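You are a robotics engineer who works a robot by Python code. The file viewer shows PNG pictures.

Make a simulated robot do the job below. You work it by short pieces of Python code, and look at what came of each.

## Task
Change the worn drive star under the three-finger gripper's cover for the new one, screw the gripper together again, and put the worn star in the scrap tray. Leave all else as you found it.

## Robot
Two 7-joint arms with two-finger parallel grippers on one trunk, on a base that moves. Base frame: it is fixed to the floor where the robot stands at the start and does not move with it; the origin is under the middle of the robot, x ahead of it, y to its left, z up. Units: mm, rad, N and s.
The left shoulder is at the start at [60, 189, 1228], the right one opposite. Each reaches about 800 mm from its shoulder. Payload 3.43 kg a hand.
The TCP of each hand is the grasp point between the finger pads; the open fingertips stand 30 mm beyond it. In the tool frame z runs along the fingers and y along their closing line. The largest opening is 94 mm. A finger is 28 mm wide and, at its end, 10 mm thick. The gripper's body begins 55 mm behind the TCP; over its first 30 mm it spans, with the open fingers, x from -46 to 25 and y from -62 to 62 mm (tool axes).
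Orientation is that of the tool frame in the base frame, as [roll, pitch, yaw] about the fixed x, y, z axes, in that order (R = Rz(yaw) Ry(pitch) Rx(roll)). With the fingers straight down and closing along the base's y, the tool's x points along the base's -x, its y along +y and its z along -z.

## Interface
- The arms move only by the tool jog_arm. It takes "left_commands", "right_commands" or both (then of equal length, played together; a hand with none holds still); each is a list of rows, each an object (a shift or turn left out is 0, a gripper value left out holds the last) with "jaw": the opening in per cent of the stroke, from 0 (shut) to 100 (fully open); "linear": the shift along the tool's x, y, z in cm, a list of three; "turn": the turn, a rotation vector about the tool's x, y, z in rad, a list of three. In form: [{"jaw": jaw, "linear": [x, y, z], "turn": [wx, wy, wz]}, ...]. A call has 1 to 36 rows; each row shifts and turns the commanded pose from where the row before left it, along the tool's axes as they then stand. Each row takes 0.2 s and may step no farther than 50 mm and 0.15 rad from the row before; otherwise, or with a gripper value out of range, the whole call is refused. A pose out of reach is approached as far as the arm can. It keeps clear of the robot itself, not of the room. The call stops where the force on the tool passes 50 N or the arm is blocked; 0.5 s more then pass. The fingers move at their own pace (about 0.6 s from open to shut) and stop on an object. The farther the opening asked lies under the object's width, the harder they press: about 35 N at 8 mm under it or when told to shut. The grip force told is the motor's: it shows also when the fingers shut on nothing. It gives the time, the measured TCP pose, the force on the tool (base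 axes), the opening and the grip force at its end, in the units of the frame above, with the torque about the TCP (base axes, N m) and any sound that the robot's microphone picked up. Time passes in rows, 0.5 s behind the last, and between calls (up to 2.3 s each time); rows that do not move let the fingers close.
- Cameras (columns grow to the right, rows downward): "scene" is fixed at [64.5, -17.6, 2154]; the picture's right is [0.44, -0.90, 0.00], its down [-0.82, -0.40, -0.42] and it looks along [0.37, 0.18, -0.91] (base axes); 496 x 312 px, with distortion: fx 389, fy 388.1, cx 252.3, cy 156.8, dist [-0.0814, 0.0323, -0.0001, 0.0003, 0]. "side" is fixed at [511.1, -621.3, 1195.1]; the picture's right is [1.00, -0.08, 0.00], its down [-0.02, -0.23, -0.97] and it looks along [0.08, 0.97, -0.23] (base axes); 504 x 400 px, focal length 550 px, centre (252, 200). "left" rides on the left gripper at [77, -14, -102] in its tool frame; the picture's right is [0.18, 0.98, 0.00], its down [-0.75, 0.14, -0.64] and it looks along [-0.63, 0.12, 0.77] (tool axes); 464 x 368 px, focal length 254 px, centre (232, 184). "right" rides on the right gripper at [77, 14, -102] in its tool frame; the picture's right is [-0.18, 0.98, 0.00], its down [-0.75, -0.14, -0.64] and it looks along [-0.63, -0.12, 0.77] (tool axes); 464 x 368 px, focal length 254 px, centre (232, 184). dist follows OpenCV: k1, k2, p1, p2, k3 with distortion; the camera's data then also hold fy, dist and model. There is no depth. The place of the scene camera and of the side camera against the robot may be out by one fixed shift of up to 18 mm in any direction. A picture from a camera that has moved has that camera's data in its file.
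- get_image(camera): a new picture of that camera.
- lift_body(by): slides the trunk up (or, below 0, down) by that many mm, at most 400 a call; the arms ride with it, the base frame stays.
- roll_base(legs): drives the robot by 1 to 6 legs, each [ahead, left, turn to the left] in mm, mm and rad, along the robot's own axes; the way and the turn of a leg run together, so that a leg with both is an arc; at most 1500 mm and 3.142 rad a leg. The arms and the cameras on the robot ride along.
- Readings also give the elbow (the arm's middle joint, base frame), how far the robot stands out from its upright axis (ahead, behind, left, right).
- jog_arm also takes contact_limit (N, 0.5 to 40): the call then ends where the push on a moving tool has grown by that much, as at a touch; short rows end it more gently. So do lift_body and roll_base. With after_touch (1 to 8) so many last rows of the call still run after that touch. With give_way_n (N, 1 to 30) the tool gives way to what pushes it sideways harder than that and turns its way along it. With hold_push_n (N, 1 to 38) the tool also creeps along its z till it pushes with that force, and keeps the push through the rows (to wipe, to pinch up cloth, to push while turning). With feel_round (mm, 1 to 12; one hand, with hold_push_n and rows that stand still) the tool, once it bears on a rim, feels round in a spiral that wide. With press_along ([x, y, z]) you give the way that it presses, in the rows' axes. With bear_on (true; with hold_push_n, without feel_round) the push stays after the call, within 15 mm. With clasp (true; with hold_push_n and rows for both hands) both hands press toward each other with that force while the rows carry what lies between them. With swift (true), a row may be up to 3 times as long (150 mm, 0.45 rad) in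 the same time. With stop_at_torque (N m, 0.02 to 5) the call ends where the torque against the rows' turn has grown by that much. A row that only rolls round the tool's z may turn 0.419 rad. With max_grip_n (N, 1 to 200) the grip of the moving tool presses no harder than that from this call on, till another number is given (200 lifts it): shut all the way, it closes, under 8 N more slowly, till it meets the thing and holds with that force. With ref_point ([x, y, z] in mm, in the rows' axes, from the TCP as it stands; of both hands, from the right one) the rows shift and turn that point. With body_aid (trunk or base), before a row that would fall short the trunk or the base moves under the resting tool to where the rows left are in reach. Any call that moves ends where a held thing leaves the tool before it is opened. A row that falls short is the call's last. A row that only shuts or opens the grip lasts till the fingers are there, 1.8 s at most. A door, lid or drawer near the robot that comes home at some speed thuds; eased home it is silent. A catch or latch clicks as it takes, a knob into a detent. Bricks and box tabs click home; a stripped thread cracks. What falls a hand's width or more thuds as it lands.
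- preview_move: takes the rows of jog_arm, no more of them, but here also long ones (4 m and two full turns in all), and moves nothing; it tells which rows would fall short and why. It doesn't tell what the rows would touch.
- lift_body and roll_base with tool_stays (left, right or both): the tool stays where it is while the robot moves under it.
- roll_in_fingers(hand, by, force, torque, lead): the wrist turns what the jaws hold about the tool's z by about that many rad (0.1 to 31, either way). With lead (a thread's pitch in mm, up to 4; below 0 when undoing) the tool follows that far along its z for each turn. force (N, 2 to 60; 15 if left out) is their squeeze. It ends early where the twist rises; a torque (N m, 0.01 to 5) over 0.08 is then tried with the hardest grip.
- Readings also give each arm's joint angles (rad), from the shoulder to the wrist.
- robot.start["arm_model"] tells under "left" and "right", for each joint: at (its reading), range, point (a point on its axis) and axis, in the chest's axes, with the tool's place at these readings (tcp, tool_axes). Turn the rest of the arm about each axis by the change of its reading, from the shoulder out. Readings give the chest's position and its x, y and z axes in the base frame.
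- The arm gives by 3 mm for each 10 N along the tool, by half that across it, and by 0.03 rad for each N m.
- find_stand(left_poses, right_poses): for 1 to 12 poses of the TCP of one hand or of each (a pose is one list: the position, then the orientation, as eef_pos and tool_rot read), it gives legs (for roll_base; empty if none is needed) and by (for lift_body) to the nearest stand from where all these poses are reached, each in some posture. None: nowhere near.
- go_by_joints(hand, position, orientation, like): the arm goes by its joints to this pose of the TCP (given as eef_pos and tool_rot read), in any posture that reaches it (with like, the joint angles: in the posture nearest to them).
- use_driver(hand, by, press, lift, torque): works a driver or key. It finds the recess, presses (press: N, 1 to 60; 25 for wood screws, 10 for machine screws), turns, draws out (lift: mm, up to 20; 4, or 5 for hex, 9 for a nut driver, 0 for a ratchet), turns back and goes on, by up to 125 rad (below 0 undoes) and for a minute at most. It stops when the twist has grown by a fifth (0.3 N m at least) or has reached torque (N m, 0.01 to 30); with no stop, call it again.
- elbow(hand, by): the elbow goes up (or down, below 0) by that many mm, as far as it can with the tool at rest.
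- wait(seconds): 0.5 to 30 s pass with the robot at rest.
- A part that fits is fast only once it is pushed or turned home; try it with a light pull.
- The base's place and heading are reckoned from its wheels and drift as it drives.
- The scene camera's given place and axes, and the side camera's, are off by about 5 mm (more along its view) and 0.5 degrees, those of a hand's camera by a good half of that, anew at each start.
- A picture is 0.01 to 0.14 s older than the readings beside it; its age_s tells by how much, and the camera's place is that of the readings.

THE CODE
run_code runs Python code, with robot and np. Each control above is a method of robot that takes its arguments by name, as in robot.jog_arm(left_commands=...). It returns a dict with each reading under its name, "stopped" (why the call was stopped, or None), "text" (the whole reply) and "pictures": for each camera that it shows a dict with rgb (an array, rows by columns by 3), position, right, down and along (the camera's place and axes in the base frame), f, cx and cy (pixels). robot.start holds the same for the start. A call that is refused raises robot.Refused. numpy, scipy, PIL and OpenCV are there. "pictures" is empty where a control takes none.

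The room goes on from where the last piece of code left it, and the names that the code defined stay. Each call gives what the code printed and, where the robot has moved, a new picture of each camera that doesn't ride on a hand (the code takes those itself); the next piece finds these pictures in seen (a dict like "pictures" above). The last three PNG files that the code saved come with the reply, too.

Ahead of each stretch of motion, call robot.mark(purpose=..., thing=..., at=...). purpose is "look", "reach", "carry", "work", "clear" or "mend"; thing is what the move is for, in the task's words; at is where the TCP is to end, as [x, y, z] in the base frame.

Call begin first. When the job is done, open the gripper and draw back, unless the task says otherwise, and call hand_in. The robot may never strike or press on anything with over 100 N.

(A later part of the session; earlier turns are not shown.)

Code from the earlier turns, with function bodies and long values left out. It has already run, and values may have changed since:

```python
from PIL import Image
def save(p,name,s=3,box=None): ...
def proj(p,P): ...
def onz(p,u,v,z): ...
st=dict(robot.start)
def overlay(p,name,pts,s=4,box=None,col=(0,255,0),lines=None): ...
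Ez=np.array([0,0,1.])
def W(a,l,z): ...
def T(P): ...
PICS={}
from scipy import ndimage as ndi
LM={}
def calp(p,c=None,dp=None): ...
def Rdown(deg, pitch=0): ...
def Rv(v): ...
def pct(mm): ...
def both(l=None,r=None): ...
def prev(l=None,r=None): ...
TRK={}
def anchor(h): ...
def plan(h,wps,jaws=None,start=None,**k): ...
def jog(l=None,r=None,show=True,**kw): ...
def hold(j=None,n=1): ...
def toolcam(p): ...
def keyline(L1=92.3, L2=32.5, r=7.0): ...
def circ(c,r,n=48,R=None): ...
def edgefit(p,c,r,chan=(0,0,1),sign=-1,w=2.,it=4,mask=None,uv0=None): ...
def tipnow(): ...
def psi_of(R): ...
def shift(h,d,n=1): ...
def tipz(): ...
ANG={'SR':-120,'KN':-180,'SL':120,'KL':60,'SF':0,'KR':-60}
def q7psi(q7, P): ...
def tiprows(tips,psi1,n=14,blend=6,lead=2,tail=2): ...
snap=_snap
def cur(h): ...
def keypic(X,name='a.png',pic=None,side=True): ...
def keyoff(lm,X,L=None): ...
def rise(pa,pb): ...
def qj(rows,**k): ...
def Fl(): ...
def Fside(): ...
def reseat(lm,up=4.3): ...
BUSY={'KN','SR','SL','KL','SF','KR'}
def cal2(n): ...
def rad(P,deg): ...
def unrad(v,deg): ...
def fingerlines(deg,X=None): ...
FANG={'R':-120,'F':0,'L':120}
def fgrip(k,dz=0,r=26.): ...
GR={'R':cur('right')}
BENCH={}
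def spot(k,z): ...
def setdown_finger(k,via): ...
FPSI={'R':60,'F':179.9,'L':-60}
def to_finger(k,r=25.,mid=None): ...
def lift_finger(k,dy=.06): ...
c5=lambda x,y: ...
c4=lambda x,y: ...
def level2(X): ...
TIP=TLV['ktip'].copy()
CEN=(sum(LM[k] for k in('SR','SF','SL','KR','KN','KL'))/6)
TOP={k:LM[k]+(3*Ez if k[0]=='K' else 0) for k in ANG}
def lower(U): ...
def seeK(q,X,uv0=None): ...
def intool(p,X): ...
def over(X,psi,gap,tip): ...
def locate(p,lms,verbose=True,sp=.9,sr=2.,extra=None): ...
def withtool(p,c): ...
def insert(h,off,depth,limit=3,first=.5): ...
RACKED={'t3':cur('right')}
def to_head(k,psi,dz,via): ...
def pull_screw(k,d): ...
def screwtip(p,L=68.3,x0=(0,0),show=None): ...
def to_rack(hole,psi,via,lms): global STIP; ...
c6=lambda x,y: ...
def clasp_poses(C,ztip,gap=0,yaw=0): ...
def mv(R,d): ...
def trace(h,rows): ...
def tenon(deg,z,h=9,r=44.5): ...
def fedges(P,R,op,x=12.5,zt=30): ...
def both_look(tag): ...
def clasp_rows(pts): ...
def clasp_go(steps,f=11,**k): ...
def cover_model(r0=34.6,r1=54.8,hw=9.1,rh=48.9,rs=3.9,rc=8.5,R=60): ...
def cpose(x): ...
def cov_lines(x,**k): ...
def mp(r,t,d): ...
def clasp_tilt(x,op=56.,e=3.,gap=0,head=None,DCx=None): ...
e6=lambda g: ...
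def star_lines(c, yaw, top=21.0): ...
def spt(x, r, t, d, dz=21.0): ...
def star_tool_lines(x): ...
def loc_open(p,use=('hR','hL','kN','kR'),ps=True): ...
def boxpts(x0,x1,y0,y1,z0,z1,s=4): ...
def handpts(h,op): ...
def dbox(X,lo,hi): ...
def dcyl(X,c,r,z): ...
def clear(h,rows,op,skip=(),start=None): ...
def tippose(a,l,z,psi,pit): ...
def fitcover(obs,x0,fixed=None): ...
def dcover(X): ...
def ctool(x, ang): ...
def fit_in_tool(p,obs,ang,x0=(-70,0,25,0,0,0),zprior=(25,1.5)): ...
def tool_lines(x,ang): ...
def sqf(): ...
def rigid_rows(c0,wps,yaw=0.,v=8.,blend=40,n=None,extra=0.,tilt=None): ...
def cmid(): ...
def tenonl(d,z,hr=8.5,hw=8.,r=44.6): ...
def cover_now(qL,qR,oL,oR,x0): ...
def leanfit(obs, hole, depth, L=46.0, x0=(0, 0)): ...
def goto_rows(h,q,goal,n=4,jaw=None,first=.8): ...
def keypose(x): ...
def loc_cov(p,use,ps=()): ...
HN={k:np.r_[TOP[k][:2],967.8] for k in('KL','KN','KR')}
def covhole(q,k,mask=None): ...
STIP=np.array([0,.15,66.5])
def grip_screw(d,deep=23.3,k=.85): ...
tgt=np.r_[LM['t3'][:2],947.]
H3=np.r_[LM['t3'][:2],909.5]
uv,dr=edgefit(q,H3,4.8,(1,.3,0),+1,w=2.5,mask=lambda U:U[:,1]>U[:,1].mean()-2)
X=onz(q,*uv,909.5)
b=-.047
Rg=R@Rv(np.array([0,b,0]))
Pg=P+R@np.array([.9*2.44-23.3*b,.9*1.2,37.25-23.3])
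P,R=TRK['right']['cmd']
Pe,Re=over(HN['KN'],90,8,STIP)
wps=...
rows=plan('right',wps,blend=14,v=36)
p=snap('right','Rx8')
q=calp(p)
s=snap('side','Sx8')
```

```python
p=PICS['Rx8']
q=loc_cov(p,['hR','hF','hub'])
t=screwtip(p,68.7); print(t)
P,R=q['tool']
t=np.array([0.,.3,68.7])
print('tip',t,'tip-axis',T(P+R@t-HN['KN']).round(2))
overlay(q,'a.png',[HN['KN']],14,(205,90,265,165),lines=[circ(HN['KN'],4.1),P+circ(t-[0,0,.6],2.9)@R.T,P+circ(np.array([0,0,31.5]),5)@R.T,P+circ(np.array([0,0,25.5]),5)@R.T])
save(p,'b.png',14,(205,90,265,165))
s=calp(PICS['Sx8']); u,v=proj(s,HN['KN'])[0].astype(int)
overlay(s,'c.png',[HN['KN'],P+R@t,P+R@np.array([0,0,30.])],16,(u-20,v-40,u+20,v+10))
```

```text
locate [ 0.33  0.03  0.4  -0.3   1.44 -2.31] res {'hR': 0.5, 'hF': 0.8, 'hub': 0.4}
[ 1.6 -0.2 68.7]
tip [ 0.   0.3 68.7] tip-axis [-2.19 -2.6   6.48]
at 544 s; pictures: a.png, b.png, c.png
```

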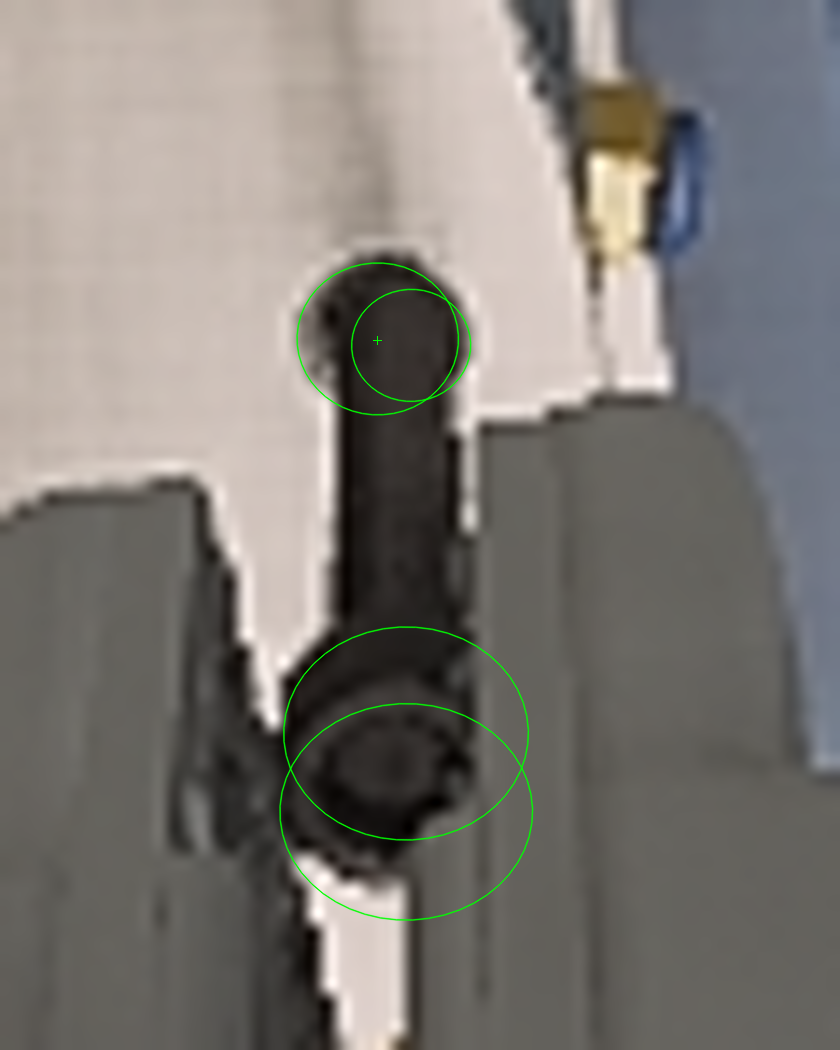

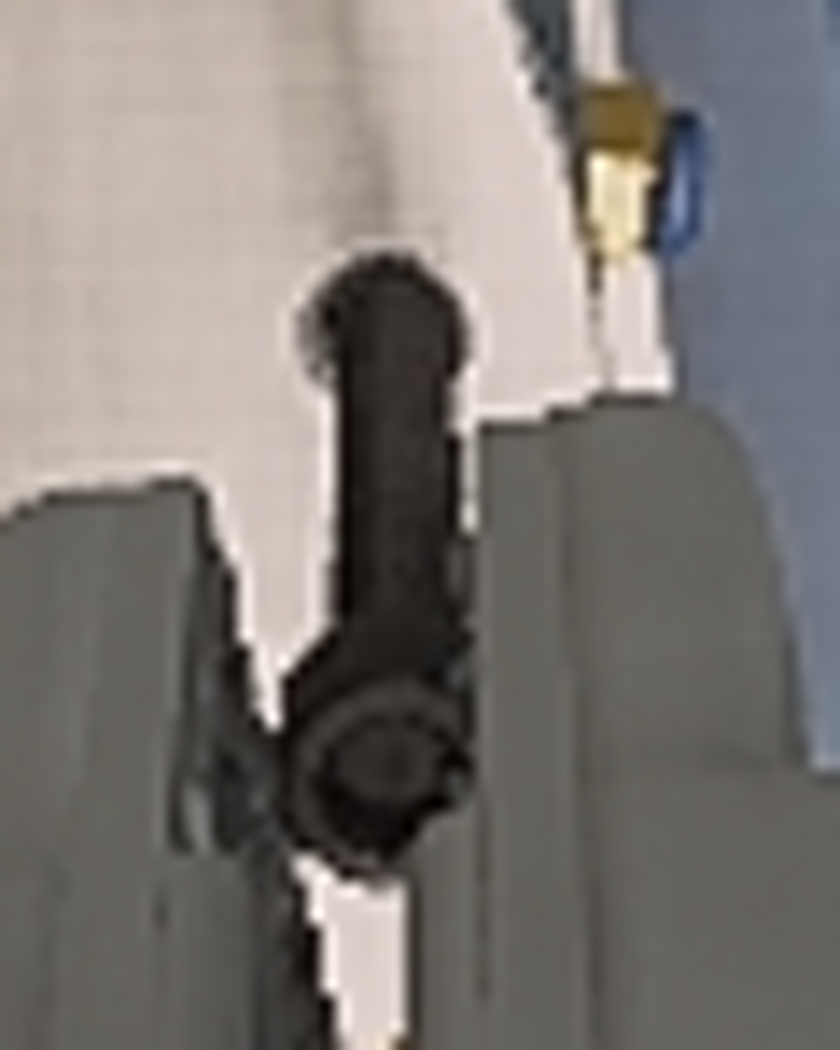

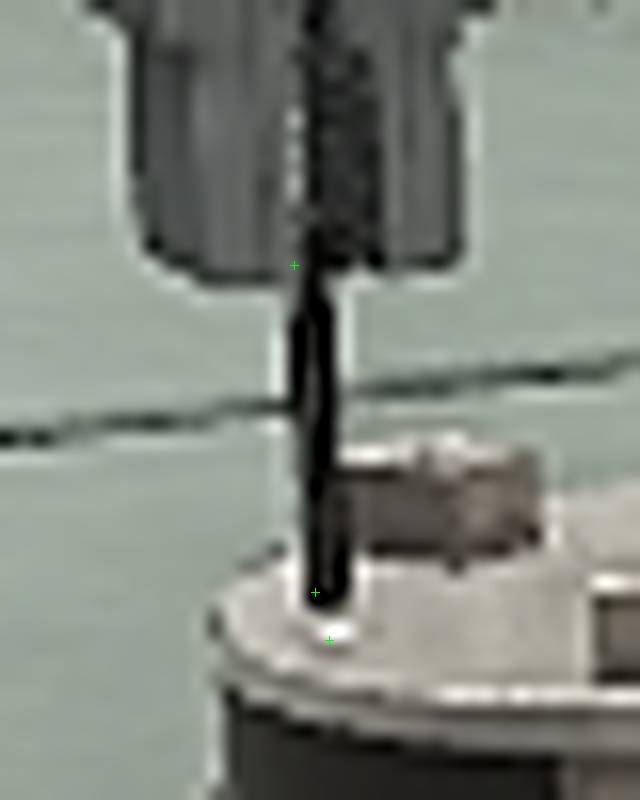

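```python
STIP3=np.array([1.9,-.1,68.9])
r=jog(None,shift('right',W(1.1,2.9,-3.2)))
p=snap('right','Rx9'); q=loc_cov(p,['hR','hF','hub']); P,R=q['tool']
print('tip-axis',T(P+R@STIP3-HN['KN']).round(2))
overlay(q,'a.png',[HN['KN']],14,(205,90,265,165),lines=[circ(HN['KN'],4.1),P+circ(STIP3-[0,0,.6],2.9)@R.T])
```

```text
t 544.7 stopped: None {}
  right [ 458.49  187.22 1038.86] tilt [-1.  3.] psi 90.0 | -cmd [-0.1 -0.1 -0.3] | F [ 0.1 -0.3  0.9] M [-0.01  0.02  0.  ] op 8.7 gf 34.7 q [-0.761, 0.391, 0.908, 1.443, 0.003, 0.396, -0.805]
locate [ 1.27  0.21 -0.16  0.16  1.94 -3.07] res {'hR': 0.5, 'hF': 0.9, 'hub': 0.3}
tip-axis [-0.53 -0.13  3.19]
at 545 s; pictures: scene, side, a.png
```

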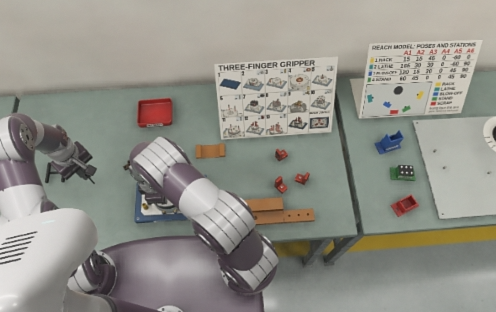

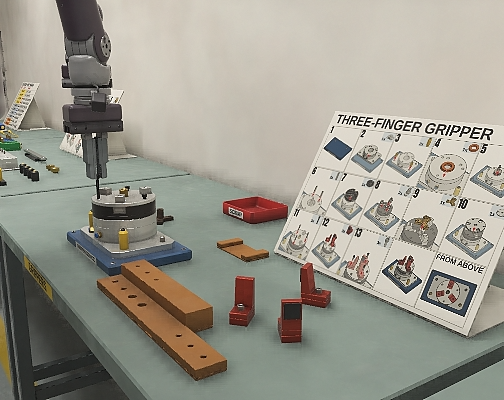

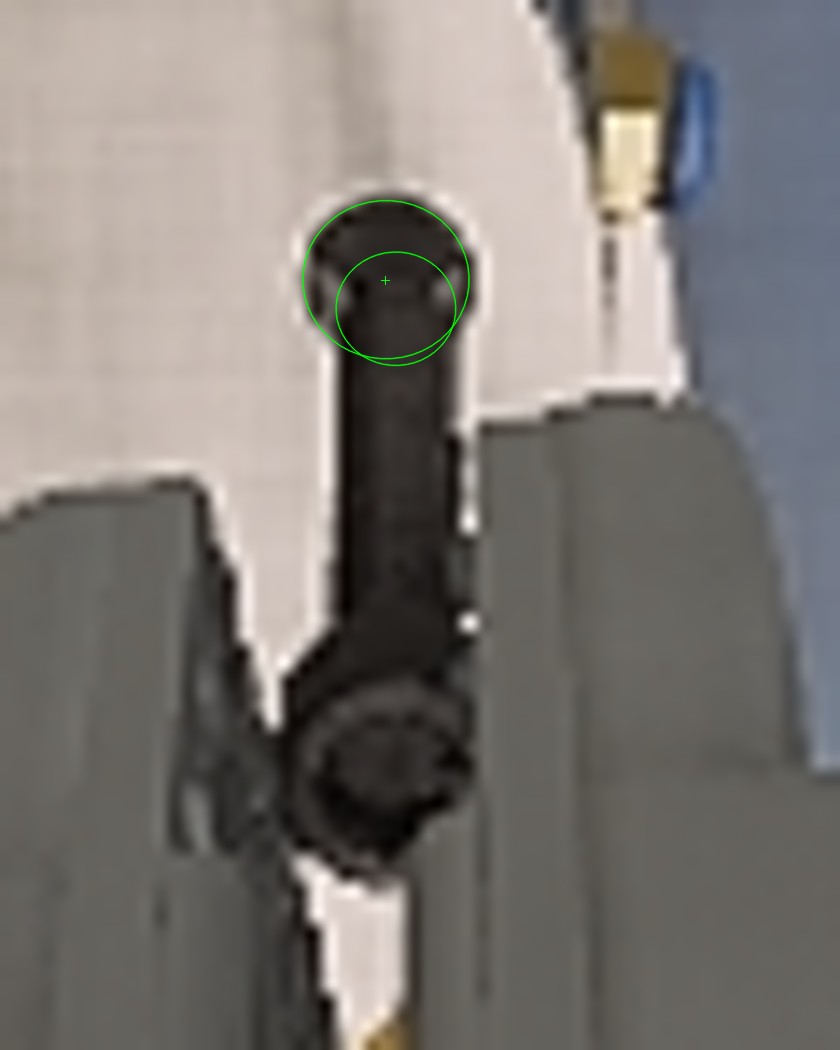

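```python
r=jog(None,shift('right',W(.3,0,-3))+shift('right',W(0,0,-7),2)+shift('right',W(0,0,-29),6),contact_limit=4)
s=snap('side','Sx10'); save(s,'b.png',6,(60,130,180,250))
```

```text
t 547.2 stopped: stopped in row 9 (right hand): the force on the tool changed by as much as was asked; the commanded pose now lies on the row's line, as far along as the tool got {'stopped in row 9 (right hand)': "the force on the tool changed by as much as was asked; the commanded pose now lies on the row's line, as far along as the tool got"}
  right [ 458.08  186.95 1002.78] tilt [-0.  4.] psi 90.0 | -cmd [0. 0. 0.] | F [ 1.2 -0.6  0.1] M [-0.04  0.01 -0.04] op 8.6 gf 34.9 q [-0.763, 0.499, 0.929, 1.377, 0.005, 0.333, -0.803]
at 547 s; pictures: scene, side, b.png
```

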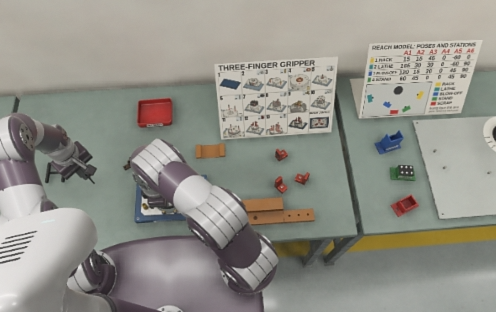

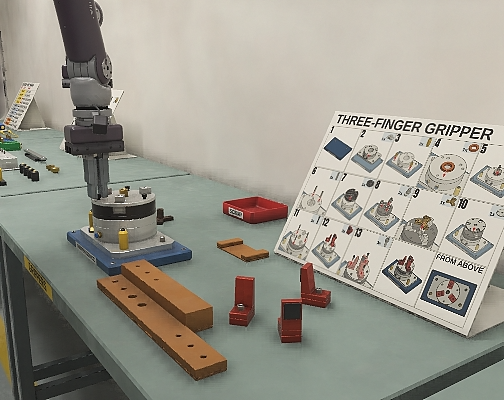

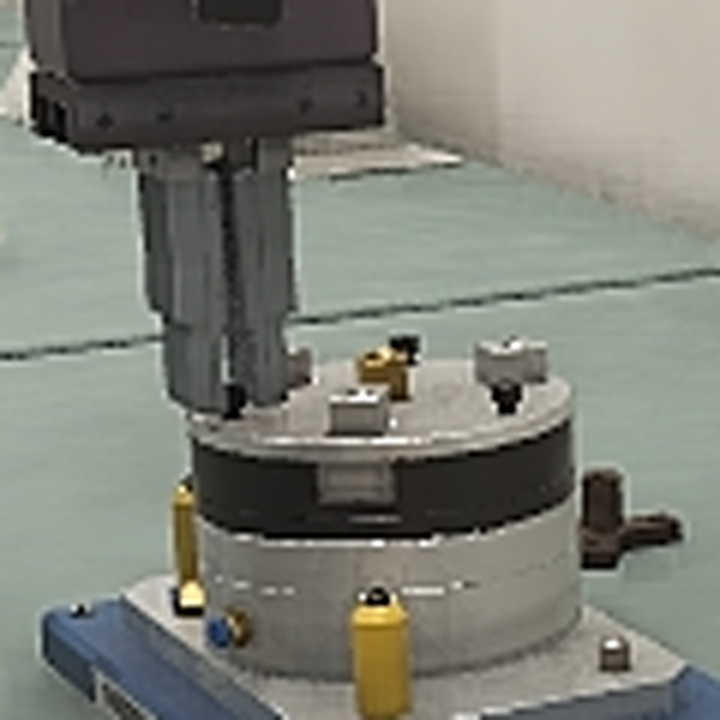

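```python
L=snap('left','Lk4',n=10)
print([k for k in PICS if k[0]=='L'])
ims=[]
for k in ('Lt1','Lk4'):
    p=PICS[k]; tc=toolcam(p)
    ims.append(overlay(tc,None,[TIP],12,(210,80,260,160),lines=[TIP+keyline()] if callable(keyline) else None))
Image.fromarray(np.hstack(ims)).save('a.png')
```

```text
['L1', 'L2', 'L3', 'L4', 'L5', 'L6', 'L7', 'Lt1', 'Lc0', 'Lc1', 'Lc2', 'Lc3', 'Lw0', 'Lw1', 'Lw2', 'Lw3', 'Lw4', 'Lp0', 'Lp1', 'Lp2', 'Lp3', 'Lp4', 'Lp5', 'Lp6', 'Lp7', 'Lp8', 'Lp9', 'Lp10', 'Lk0', 'Lk1', 'Lk2', 'Lk3', 'Lk4']
at 547 s; pictures: a.png
```

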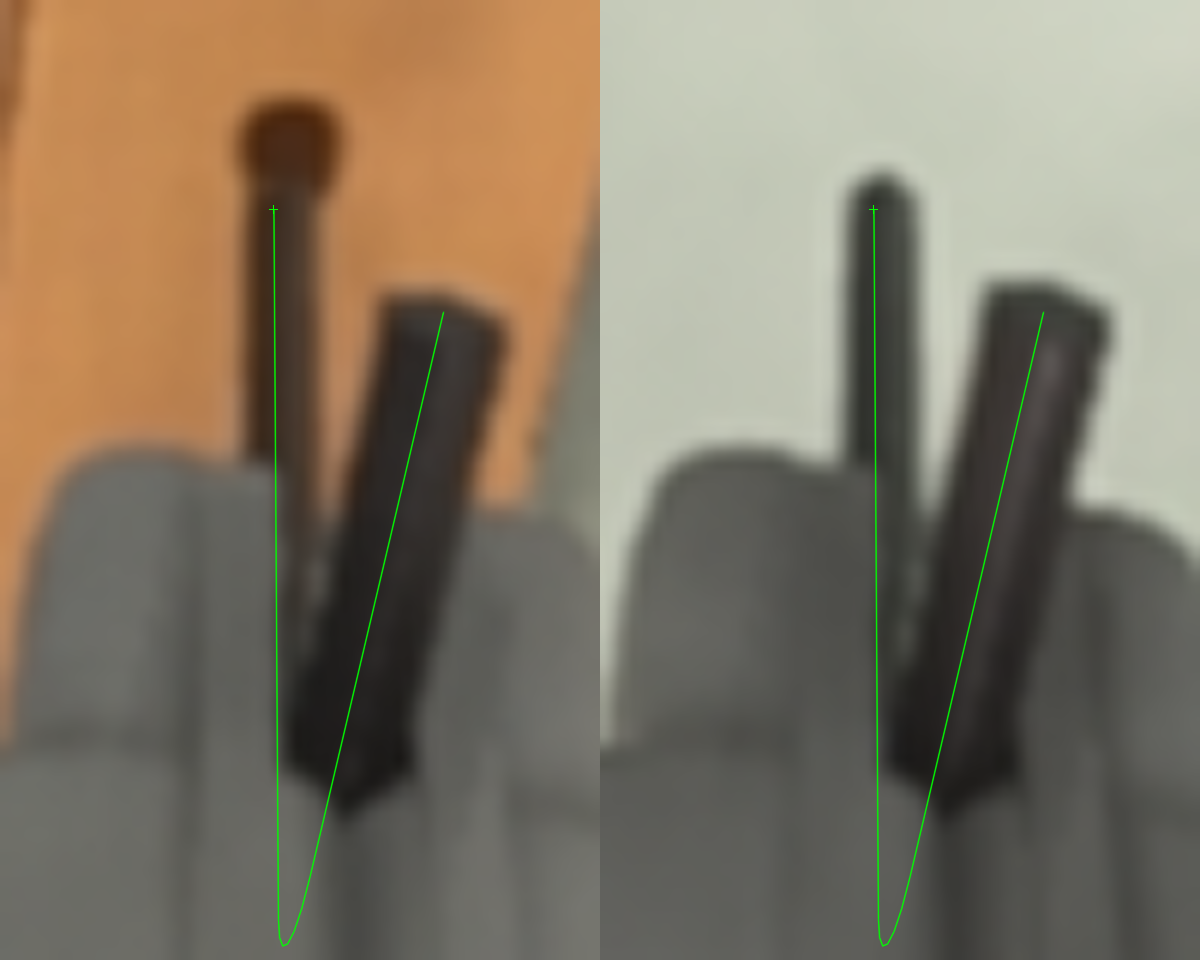

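```python
print(FPSI,FANG,BUSY,ANG)
for k in BENCH: print(k,BENCH[k] if not isinstance(BENCH[k],tuple) else (T(BENCH[k][0]),psi_of(BENCH[k][1])))
for k in GR: print(k,T(GR[k][0]),psi_of(GR[k][1]))
```

```text
{'R': 60, 'F': 179.9, 'L': 120} {'R': -120, 'F': 0, 'L': 120} {'KR', 'SL', 'KL', 'SF', 'SR', 'KN'} {'SR': -120, 'KN': -180, 'SL': 120, 'KL': 60, 'SF': 0, 'KR': -60}
R (array([ 539.36, -191.13,  926.97]), 39.92340509893311)
F (array([ 639.84, -199.4 ,  926.6 ]), 119.77373818716252)
L (array([ 543.52, -288.94,  926.97]), 59.970911396338806)
R [ 495.17  165.36 1036.03] 60.26507902650759
F [ 529.91  184.31 1035.15] -179.88069757939428
L [ 493.74  207.77 1036.06] 120.21167605414786
KR [ 531.04  142.23 1000.44] 60.049993525522076
KL [ 530.96  227.35 1002.15] 60.071600851645506
at 547 s; pictures: none, as the robot has not moved
```

```python
TIP=np.array([-.8,.25,101.1])
anchor('left')
P,R=TRK['right']['cmd']; Pb,Rb=BENCH['R']; Rb=Rdown(40)
rr=hold(pct(19),2)+plan('right',[(np.r_[P[:2],1034.],R),(W(520,-120,1020),Rdown(50)),(Pb+55*Ez,Rb),(Pb+36*Ez,Rb)],jaws=[(1.3,pct(42))],blend=22,w=.14)
HEAD={k:TOP[k]+3.6*Ez for k in('KL','KR','KN')}
t0=tipnow()
ll=hold(None,3)+tiprows([np.r_[HEAD['KL'][:2],1004.]+W(0,12,0),HEAD['KL']+10*Ez,HEAD['KL']+2.5*Ez],q7psi(2.75,TOP['KL']),n=7,lead=1,tail=2,blend=10)
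print(trace('left',ll).round(0)); print(trace('right',rr).round(0))
res=robot.preview_move(**both(ll,rr)); print(res['text'])
```

```text
[[ 524.  409. 1109.]
 [ 524.  409. 1109.]
 [ 524.  409. 1109.]
 [ 524.  398. 1109.]
 [ 525.  378. 1109.]
 [ 526.  355. 1108.]
 [ 528.  331. 1107.]
 [ 529.  308. 1107.]
 [ 530.  285. 1106.]
 [ 531.  262. 1106.]
 [ 532.  239. 1103.]
 [ 532.  228. 1089.]
 [ 532.  227. 1081.]]
[[ 458.  187. 1003.]
 [ 458.  187. 1003.]
 [ 458.  187. 1020.]
 [ 463.  163. 1033.]
 [ 470.  125. 1031.]
 [ 478.   88. 1029.]
 [ 486.   50. 1028.]
 [ 493.   12. 1026.]
 [ 501.  -25. 1024.]
 [ 509.  -63. 1023.]
 [ 516. -101. 1021.]
 [ 525. -137. 1011.]
 [ 534. -170.  993.]
 [ 539. -191.  976.]
 [ 539. -191.  963.]]
every row is in reach
at 547 s; pictures: scene, side
```

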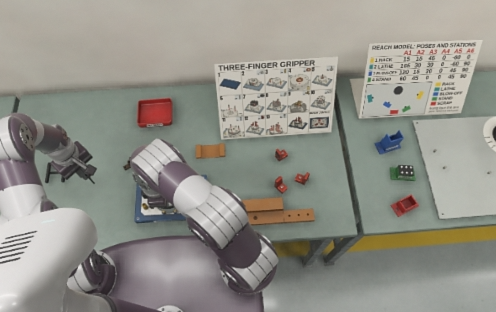

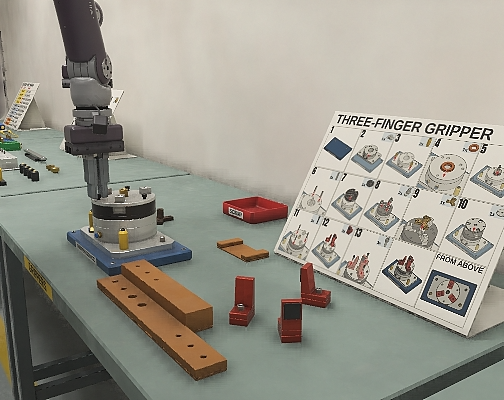

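```python
robot.mark(purpose='reach',thing='key to the cover screw (left one); right hand on to the first red finger',at=(HEAD['KL']+101*Ez).tolist())
r=jog(ll,rr,swift=True)
L=keypic(HEAD['KL'],pic='Lm0')
keyoff('KL',HEAD['KL'],L)
p=snap('right','RF0'); save(p,'b.png',2)
```

```text
t 551.7 stopped: None {}
  left [ 532.81  227.79 1081.53] tilt [-1.  5.] psi 143.3 | -cmd [0.5 0.3 0.3] | F [-0.  -0.1 -0.1] M [-0.02 -0.03  0.02] op 4.2 gf 35.0 q [-0.257, 0.435, 0.543, 1.799, -0.012, 0.367, 2.761]
  right [ 540.05 -191.08  963.78] tilt [ 6. -0.] psi 40.4 | -cmd [0.3 0.  0.4] | F [0.5 0.3 0.2] M [-0.03  0.04 -0.01] op 41.8 gf 0.1 q [0.36, 0.637, 0.916, 1.312, 0.005, 0.269, -1.059]
  seen tip-head [-1.58  0.44  3.05] dr -0.53
at 552 s; pictures: scene, side, a.png, b.png
```

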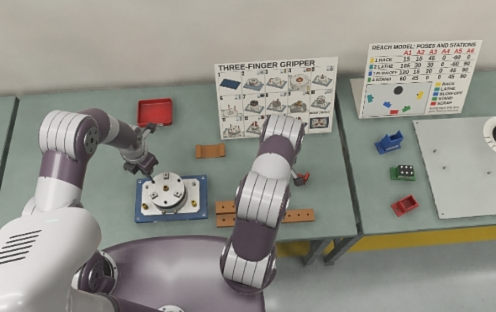

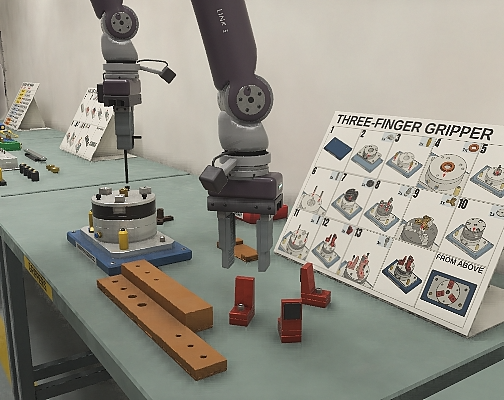

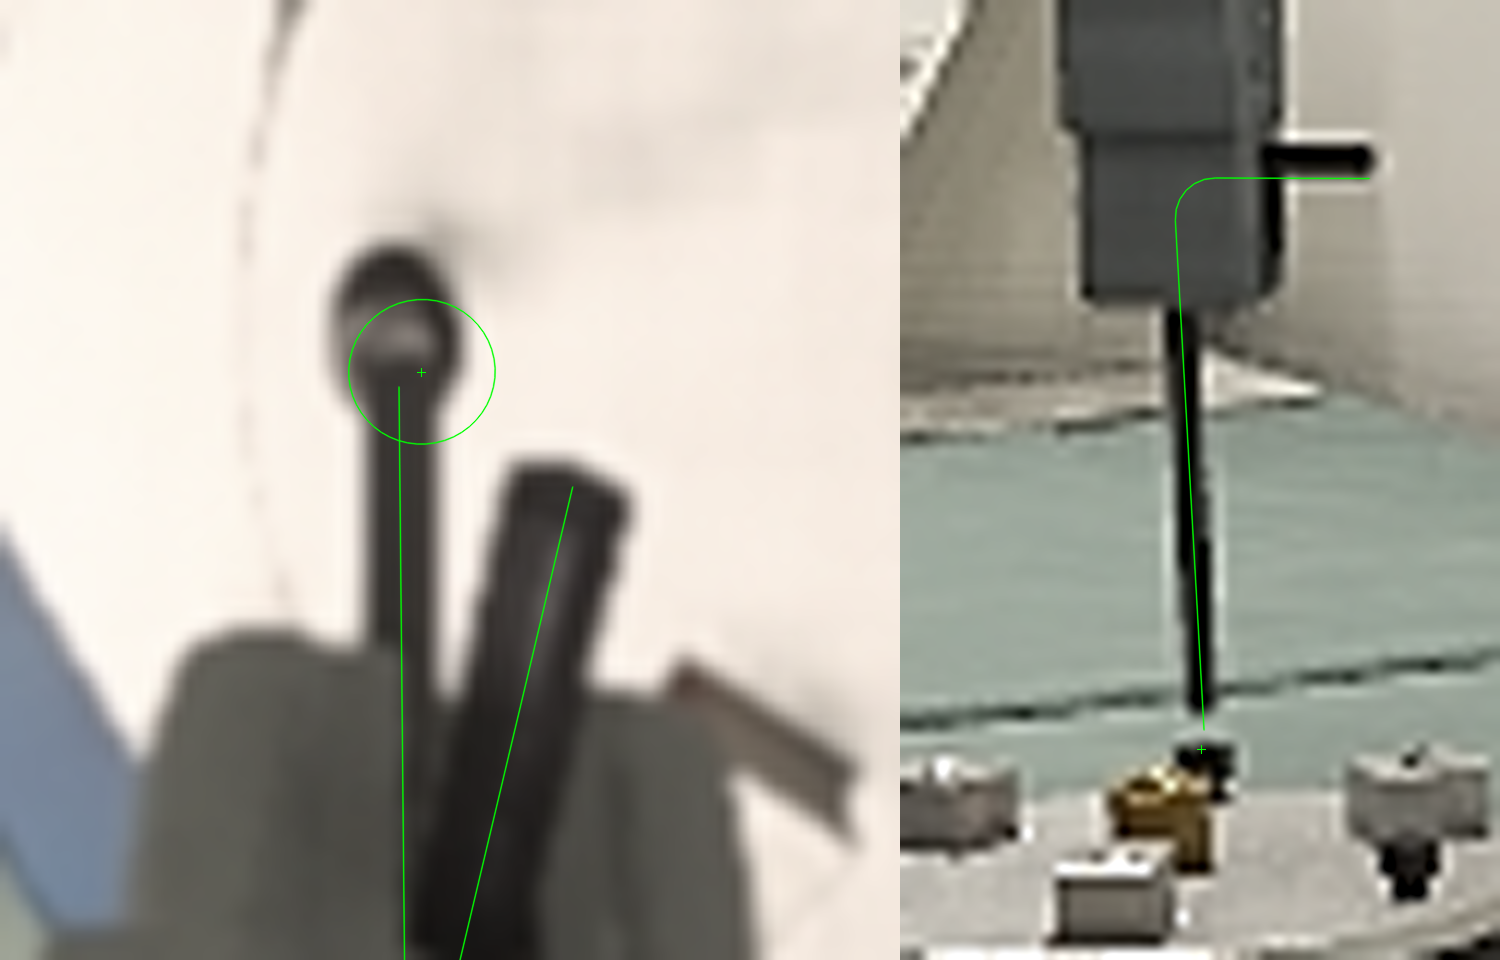

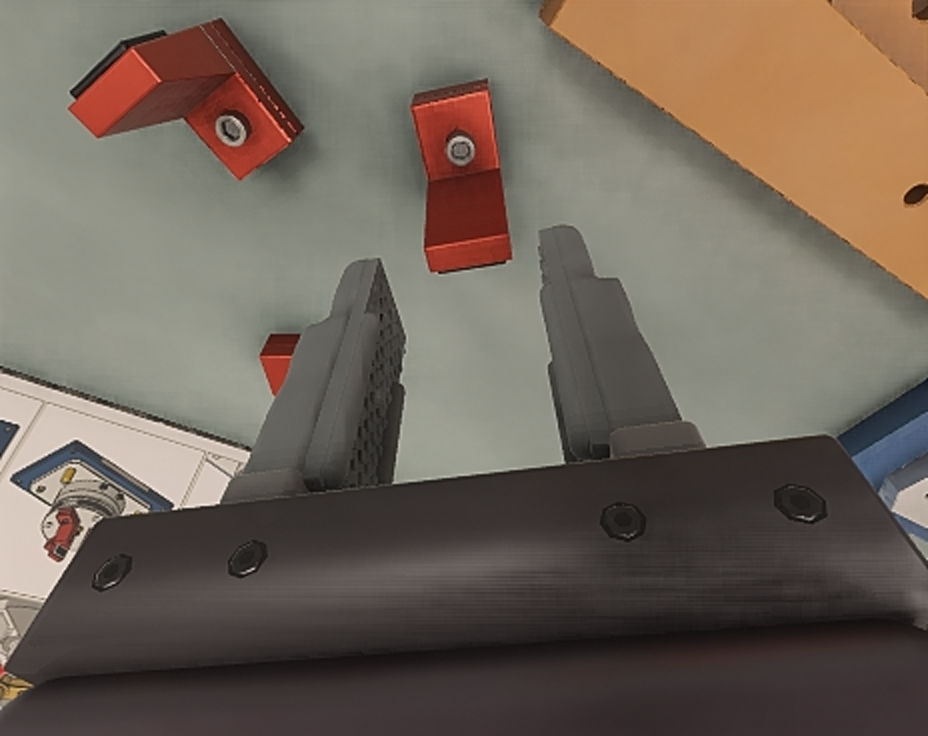

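```python
L=PICS['Lm0']; q0=calp(L)
overlay(q0,'a.png',[HEAD[k] for k in HEAD]+[LM[l] for l in('p1','p2','p3','p4','hF','hR','hL','hub','nL','nR')],3,(60,0,410,230),lines=[circ(np.r_[CEN[:2],967.8],60,120)])
print(tipz(), T(tipnow()))
```

```text
[980.01 980.43 981.97] [531.95 228.62 980.43]
at 552 s; pictures: a.png
```

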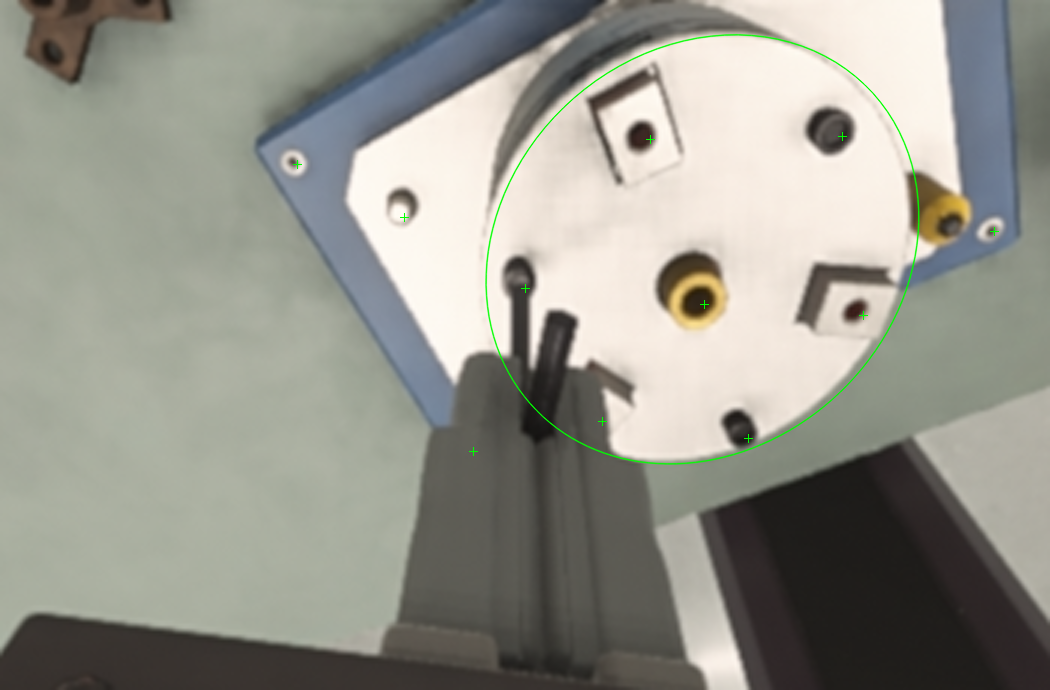

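```python
def loc_key(p,use,ps=(),verbose=True):
    q=calp(p); ex={}
    for l in use:
        ch,r=((1,1,0),4.6) if l=='hub' else ((0,1,1),3.2)
        # coarse start: darkest blob near the prediction
        g=ndi.gaussian_filter(p['rgb'].astype(float)@np.array(ch,float),2.); u,v=proj(q,LM[l])[0]; iu,iv=int(round(u)),int(round(v))
        sub=g[iv-5:iv+6,iu-5:iu+6]; j,i=np.unravel_index(sub.argmin(),sub.shape)
        ex[l]=edgefit(q,LM[l],r,ch,+1,w=2.5,uv0=(iu-5+i+.5,iv-5+j+.5))[0]
    return locate(p,list(ps),extra=ex,verbose=verbose,sp=1.5)
q=loc_key(L,['hF','hR','hub'],['p3','p1']); P,R=q['tool']
print('tip-axis',T(P+R@TIP-HEAD['KL']).round(2))
overlay(q,'a.png',[HEAD['KL']],12,(200,65,275,145),lines=[P+(TIP+keyline())@R.T,circ(HEAD['KL'],5),circ(HEAD['KL']-6*Ez,5)])
overlay(q,'b.png',[HEAD[k] for k in HEAD]+[LM[l] for l in('p1','p2','p3','p4','hF','hR','hL','hub','nL','nR')],4,(130,0,410,170),lines=[circ(np.r_[CEN[:2],967.8],60,120)]+[circ(HEAD[k]-dz*Ez,5) for k in HEAD for dz in(0,6)])
```

```text
locate [ 2.21  0.84 -0.58  0.33  1.74  0.14] res {'p3': 0.1, 'p1': 0.2, 'hF': 0.4, 'hR': 0.5, 'hub': 0.4}
tip-axis [-0.06 -0.28  4.47]
at 552 s; pictures: a.png, b.png
```

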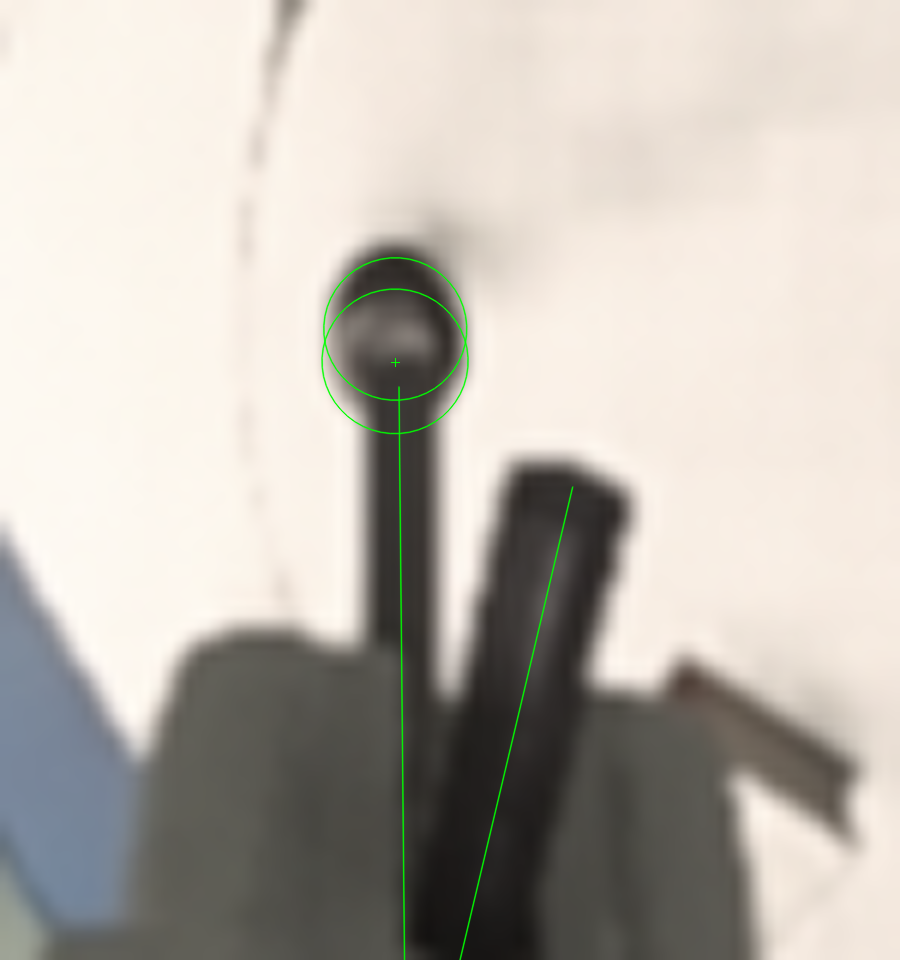

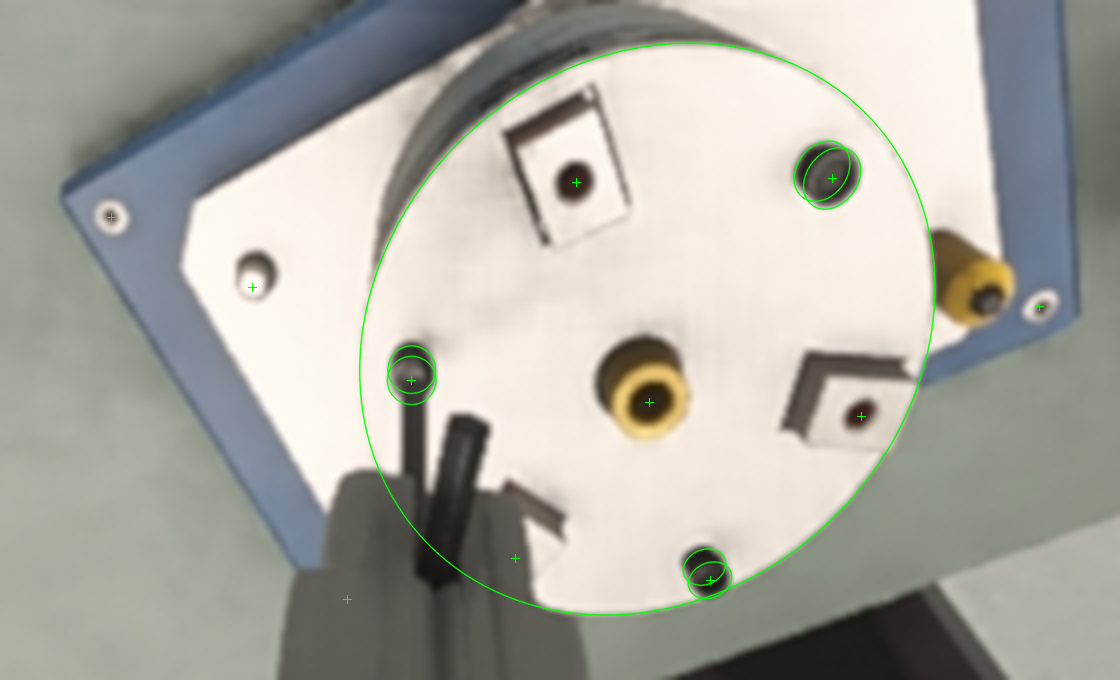

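```python
ZOFF=[0.]
def zt(): return tipz()[:2].mean()+ZOFF[0]
def seton(d,sg=-1,n=10,**k):
    """d = tip minus head top (bench axes), as located"""
    qj(shift('left',W(-.85*d[0],-.85*d[1],-.4*d[2]))+shift('left',W(0,0,-.6*d[2]-2.2),2))
    print('  on: F',Fl().round(1),'side',Fside().round(1),'z %.1f'%zt())
    r=qj([{'turn':[0,0,-sg*.1]}]*n,hold_push_n=6,ref_point=TIP.tolist(),**k)
    print('  slow: F',Fl().round(1),'side',Fside().round(1),'Mz',T(st['left_wrist_torque'])[2],'z %.1f'%zt(),tipz().round(1),'q7',st['left_joint angles'][6],r['stopped'] or '',r.get('sound',''))
ZOFF[0]=HEAD['KL'][2]+4.5-tipz()[:2].mean()
robot.mark(purpose='work',thing='tighten cover screw (left one) with the key',at=(TOP['KL']+97*Ez).tolist())
seton(np.array([-.85,.25,4.5]),stop_at_torque=.25)
L=keypic(HEAD['KL'],pic='Lm1')
```

```text
on: F [-0.2 -1.  -1.4] side [ 0.1 -0.3] z 976.9
  slow: F [-0.5  0.9  6.6] side [-0.7  0.4] Mz 0.01 z 976.4 [975.  974.5 975. ] q7 1.74
at 555 s; pictures: scene, side, a.png
```

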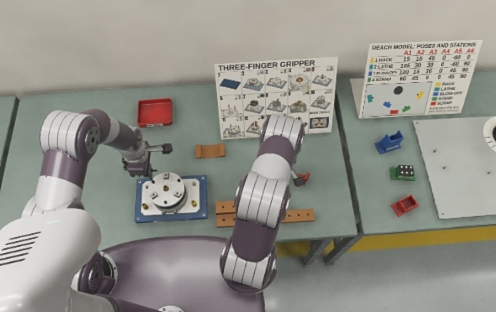

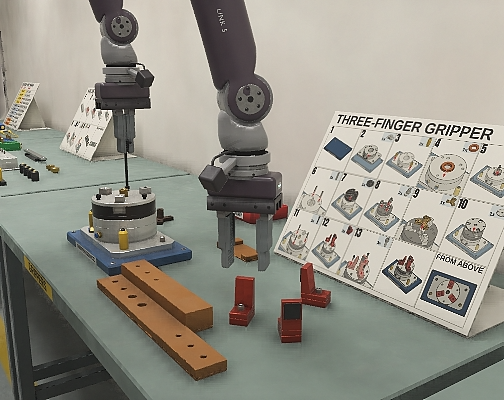

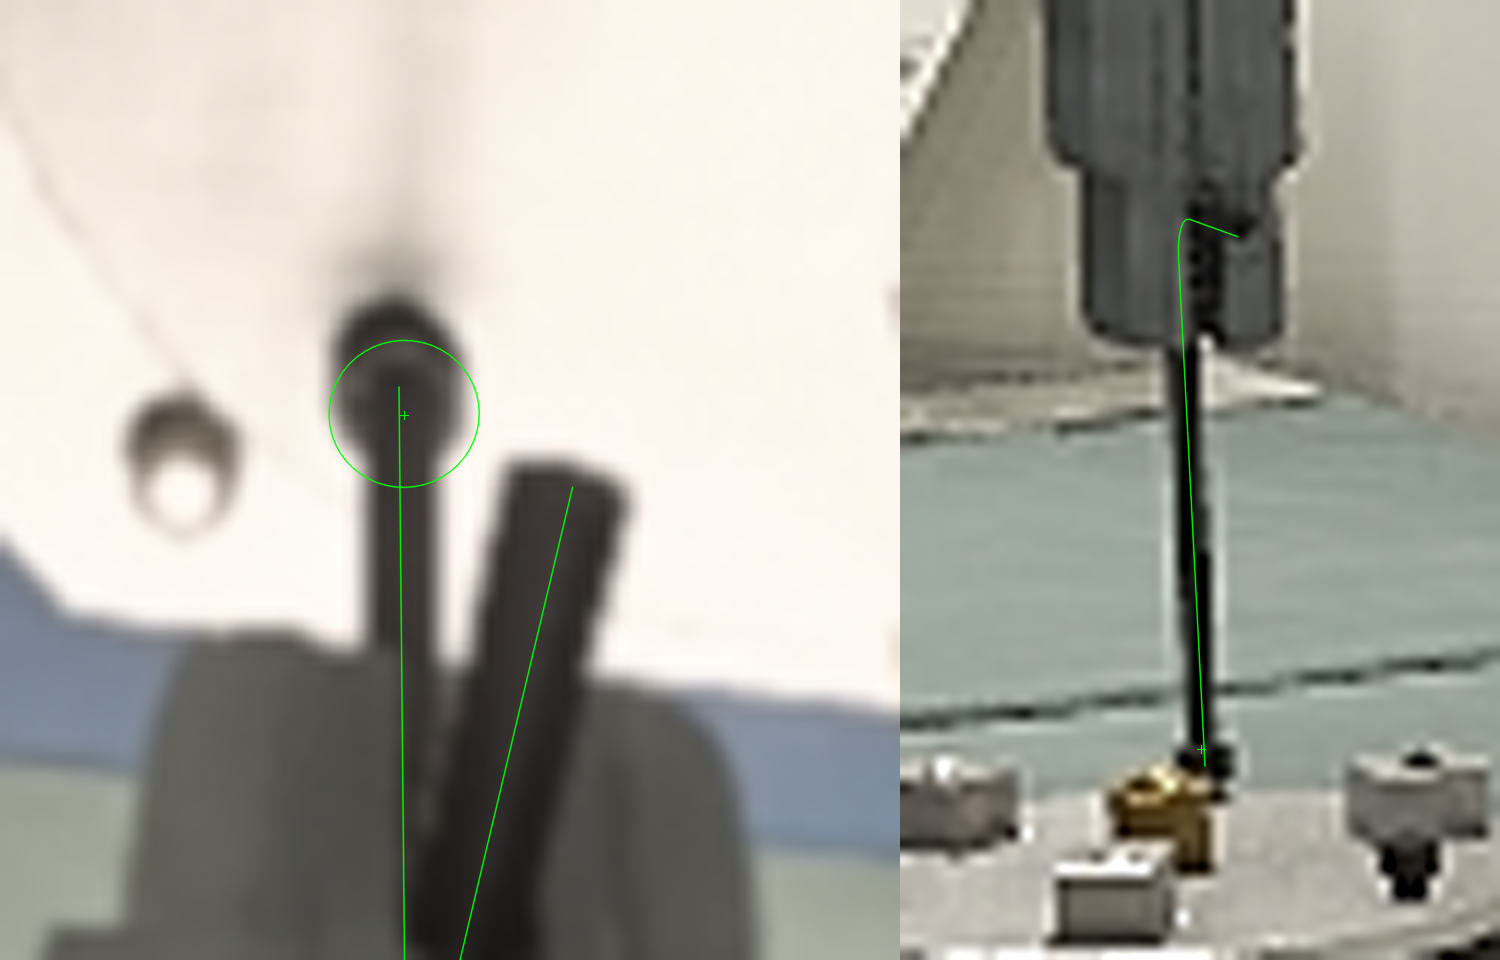

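```python
L=PICS['Lm1']; q0=calp(L)
def vis(p,names):
    q=calp(p); out=[]; C=q['position']
    for l in names:
        u,v=proj(q,LM[l])[0]
        if not(10<u<454 and 10<v<195): continue
        if 190-.25*max(0,v-115)<u<272+.25*max(0,v-115) and v>92: continue
        if l[0]=='p':
            pts=LM[l]+np.linspace(0,1,60)[:,None]*(C-LM[l]); r=np.linalg.norm((pts-CEN)[:,:2],axis=1)
            if ((r<66)&(pts[:,2]<972)).any(): continue
            kn=[W(470,100,0),W(470,270,0)]
            if any(((np.linalg.norm((pts-k)[:,:2],axis=1)<14)&(pts[:,2]<932)).any() for k in kn): continue
        out.append(l)
    return out
def kloc2(p,verbose=True):
    return loc_key(p,vis(p,['hF','hR','hL','hub']),vis(p,['p1','p2','p3','p4']),verbose)
q=kloc2(L); P,R=q['tool']
print('tip-axis',T(P+R@TIP-HEAD['KL']).round(2))
overlay(q,'a.png',[HEAD['KL']],12,(200,65,275,145),lines=[P+(TIP+keyline())@R.T,circ(HEAD['KL'],5),circ(HEAD['KL']-6*Ez,5)])
overlay(q,'b.png',[HEAD[k] for k in HEAD]+[LM[l] for l in('p1','p2','p3','p4','hF','hR','hL','hub','nL','nR')],3,(110,0,464,200),lines=[circ(np.r_[CEN[:2],967.8],60,120)]+[circ(HEAD[k]-dz*Ez,5) for k in HEAD for dz in(0,6)])
print('rise',rise(PICS['Lm0'],L))
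```

```text
locate [-0.01  1.11 -0.45 -3.36 -2.49  3.51] res {'p4': 0.7, 'hF': 0.4, 'hL': 0.3, 'hub': 0.1}
tip-axis [ 0.15 -0.69 -2.66]
rise -12.76285508654371
at 555 s; pictures: a.png, b.png
```

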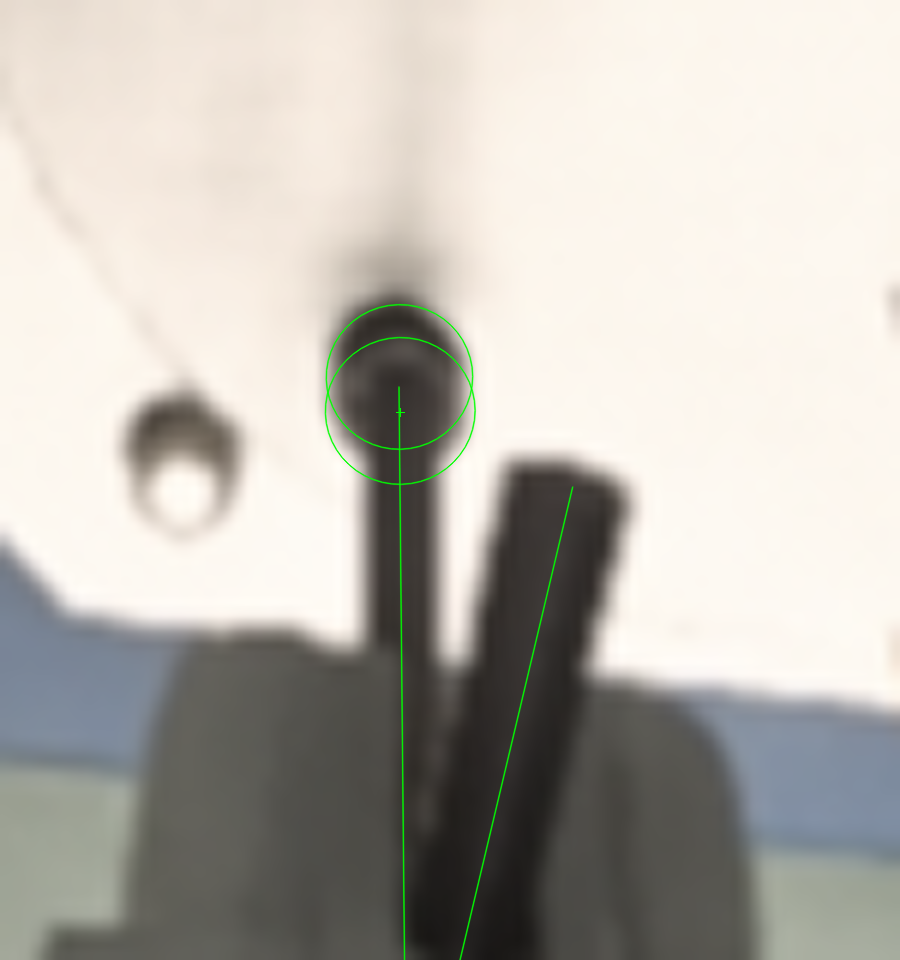

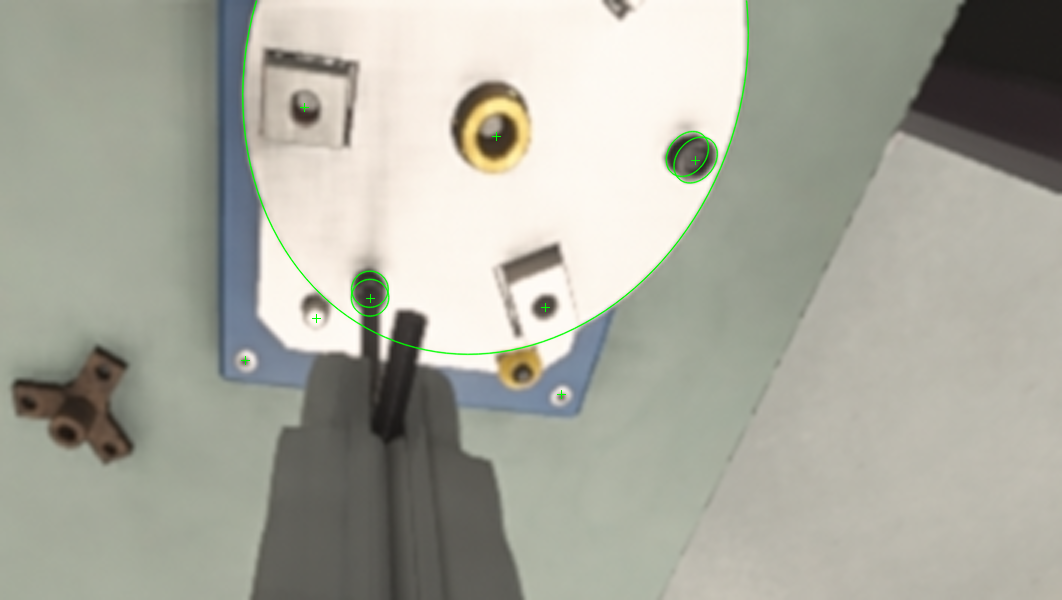

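```python
for k,p in PICS.items():
    if p['cam']=='side':
        s=p['st']
        try: print(k,s.get('t'),T(np.array(s['left_eef_pos'])).round(0),s['left_opening'])
        except Exception as e: print(k,e,list(s)[:12]); break
```

```text
S1 4.1 [ 530.  632. 1120.] 93.8
Traceback (most recent call last):
  File "code168", line 3, in <module>
    s=p['st']
      ~^^^^^^
KeyError: 'st'
at 555 s; pictures: none, as the robot has not moved
```

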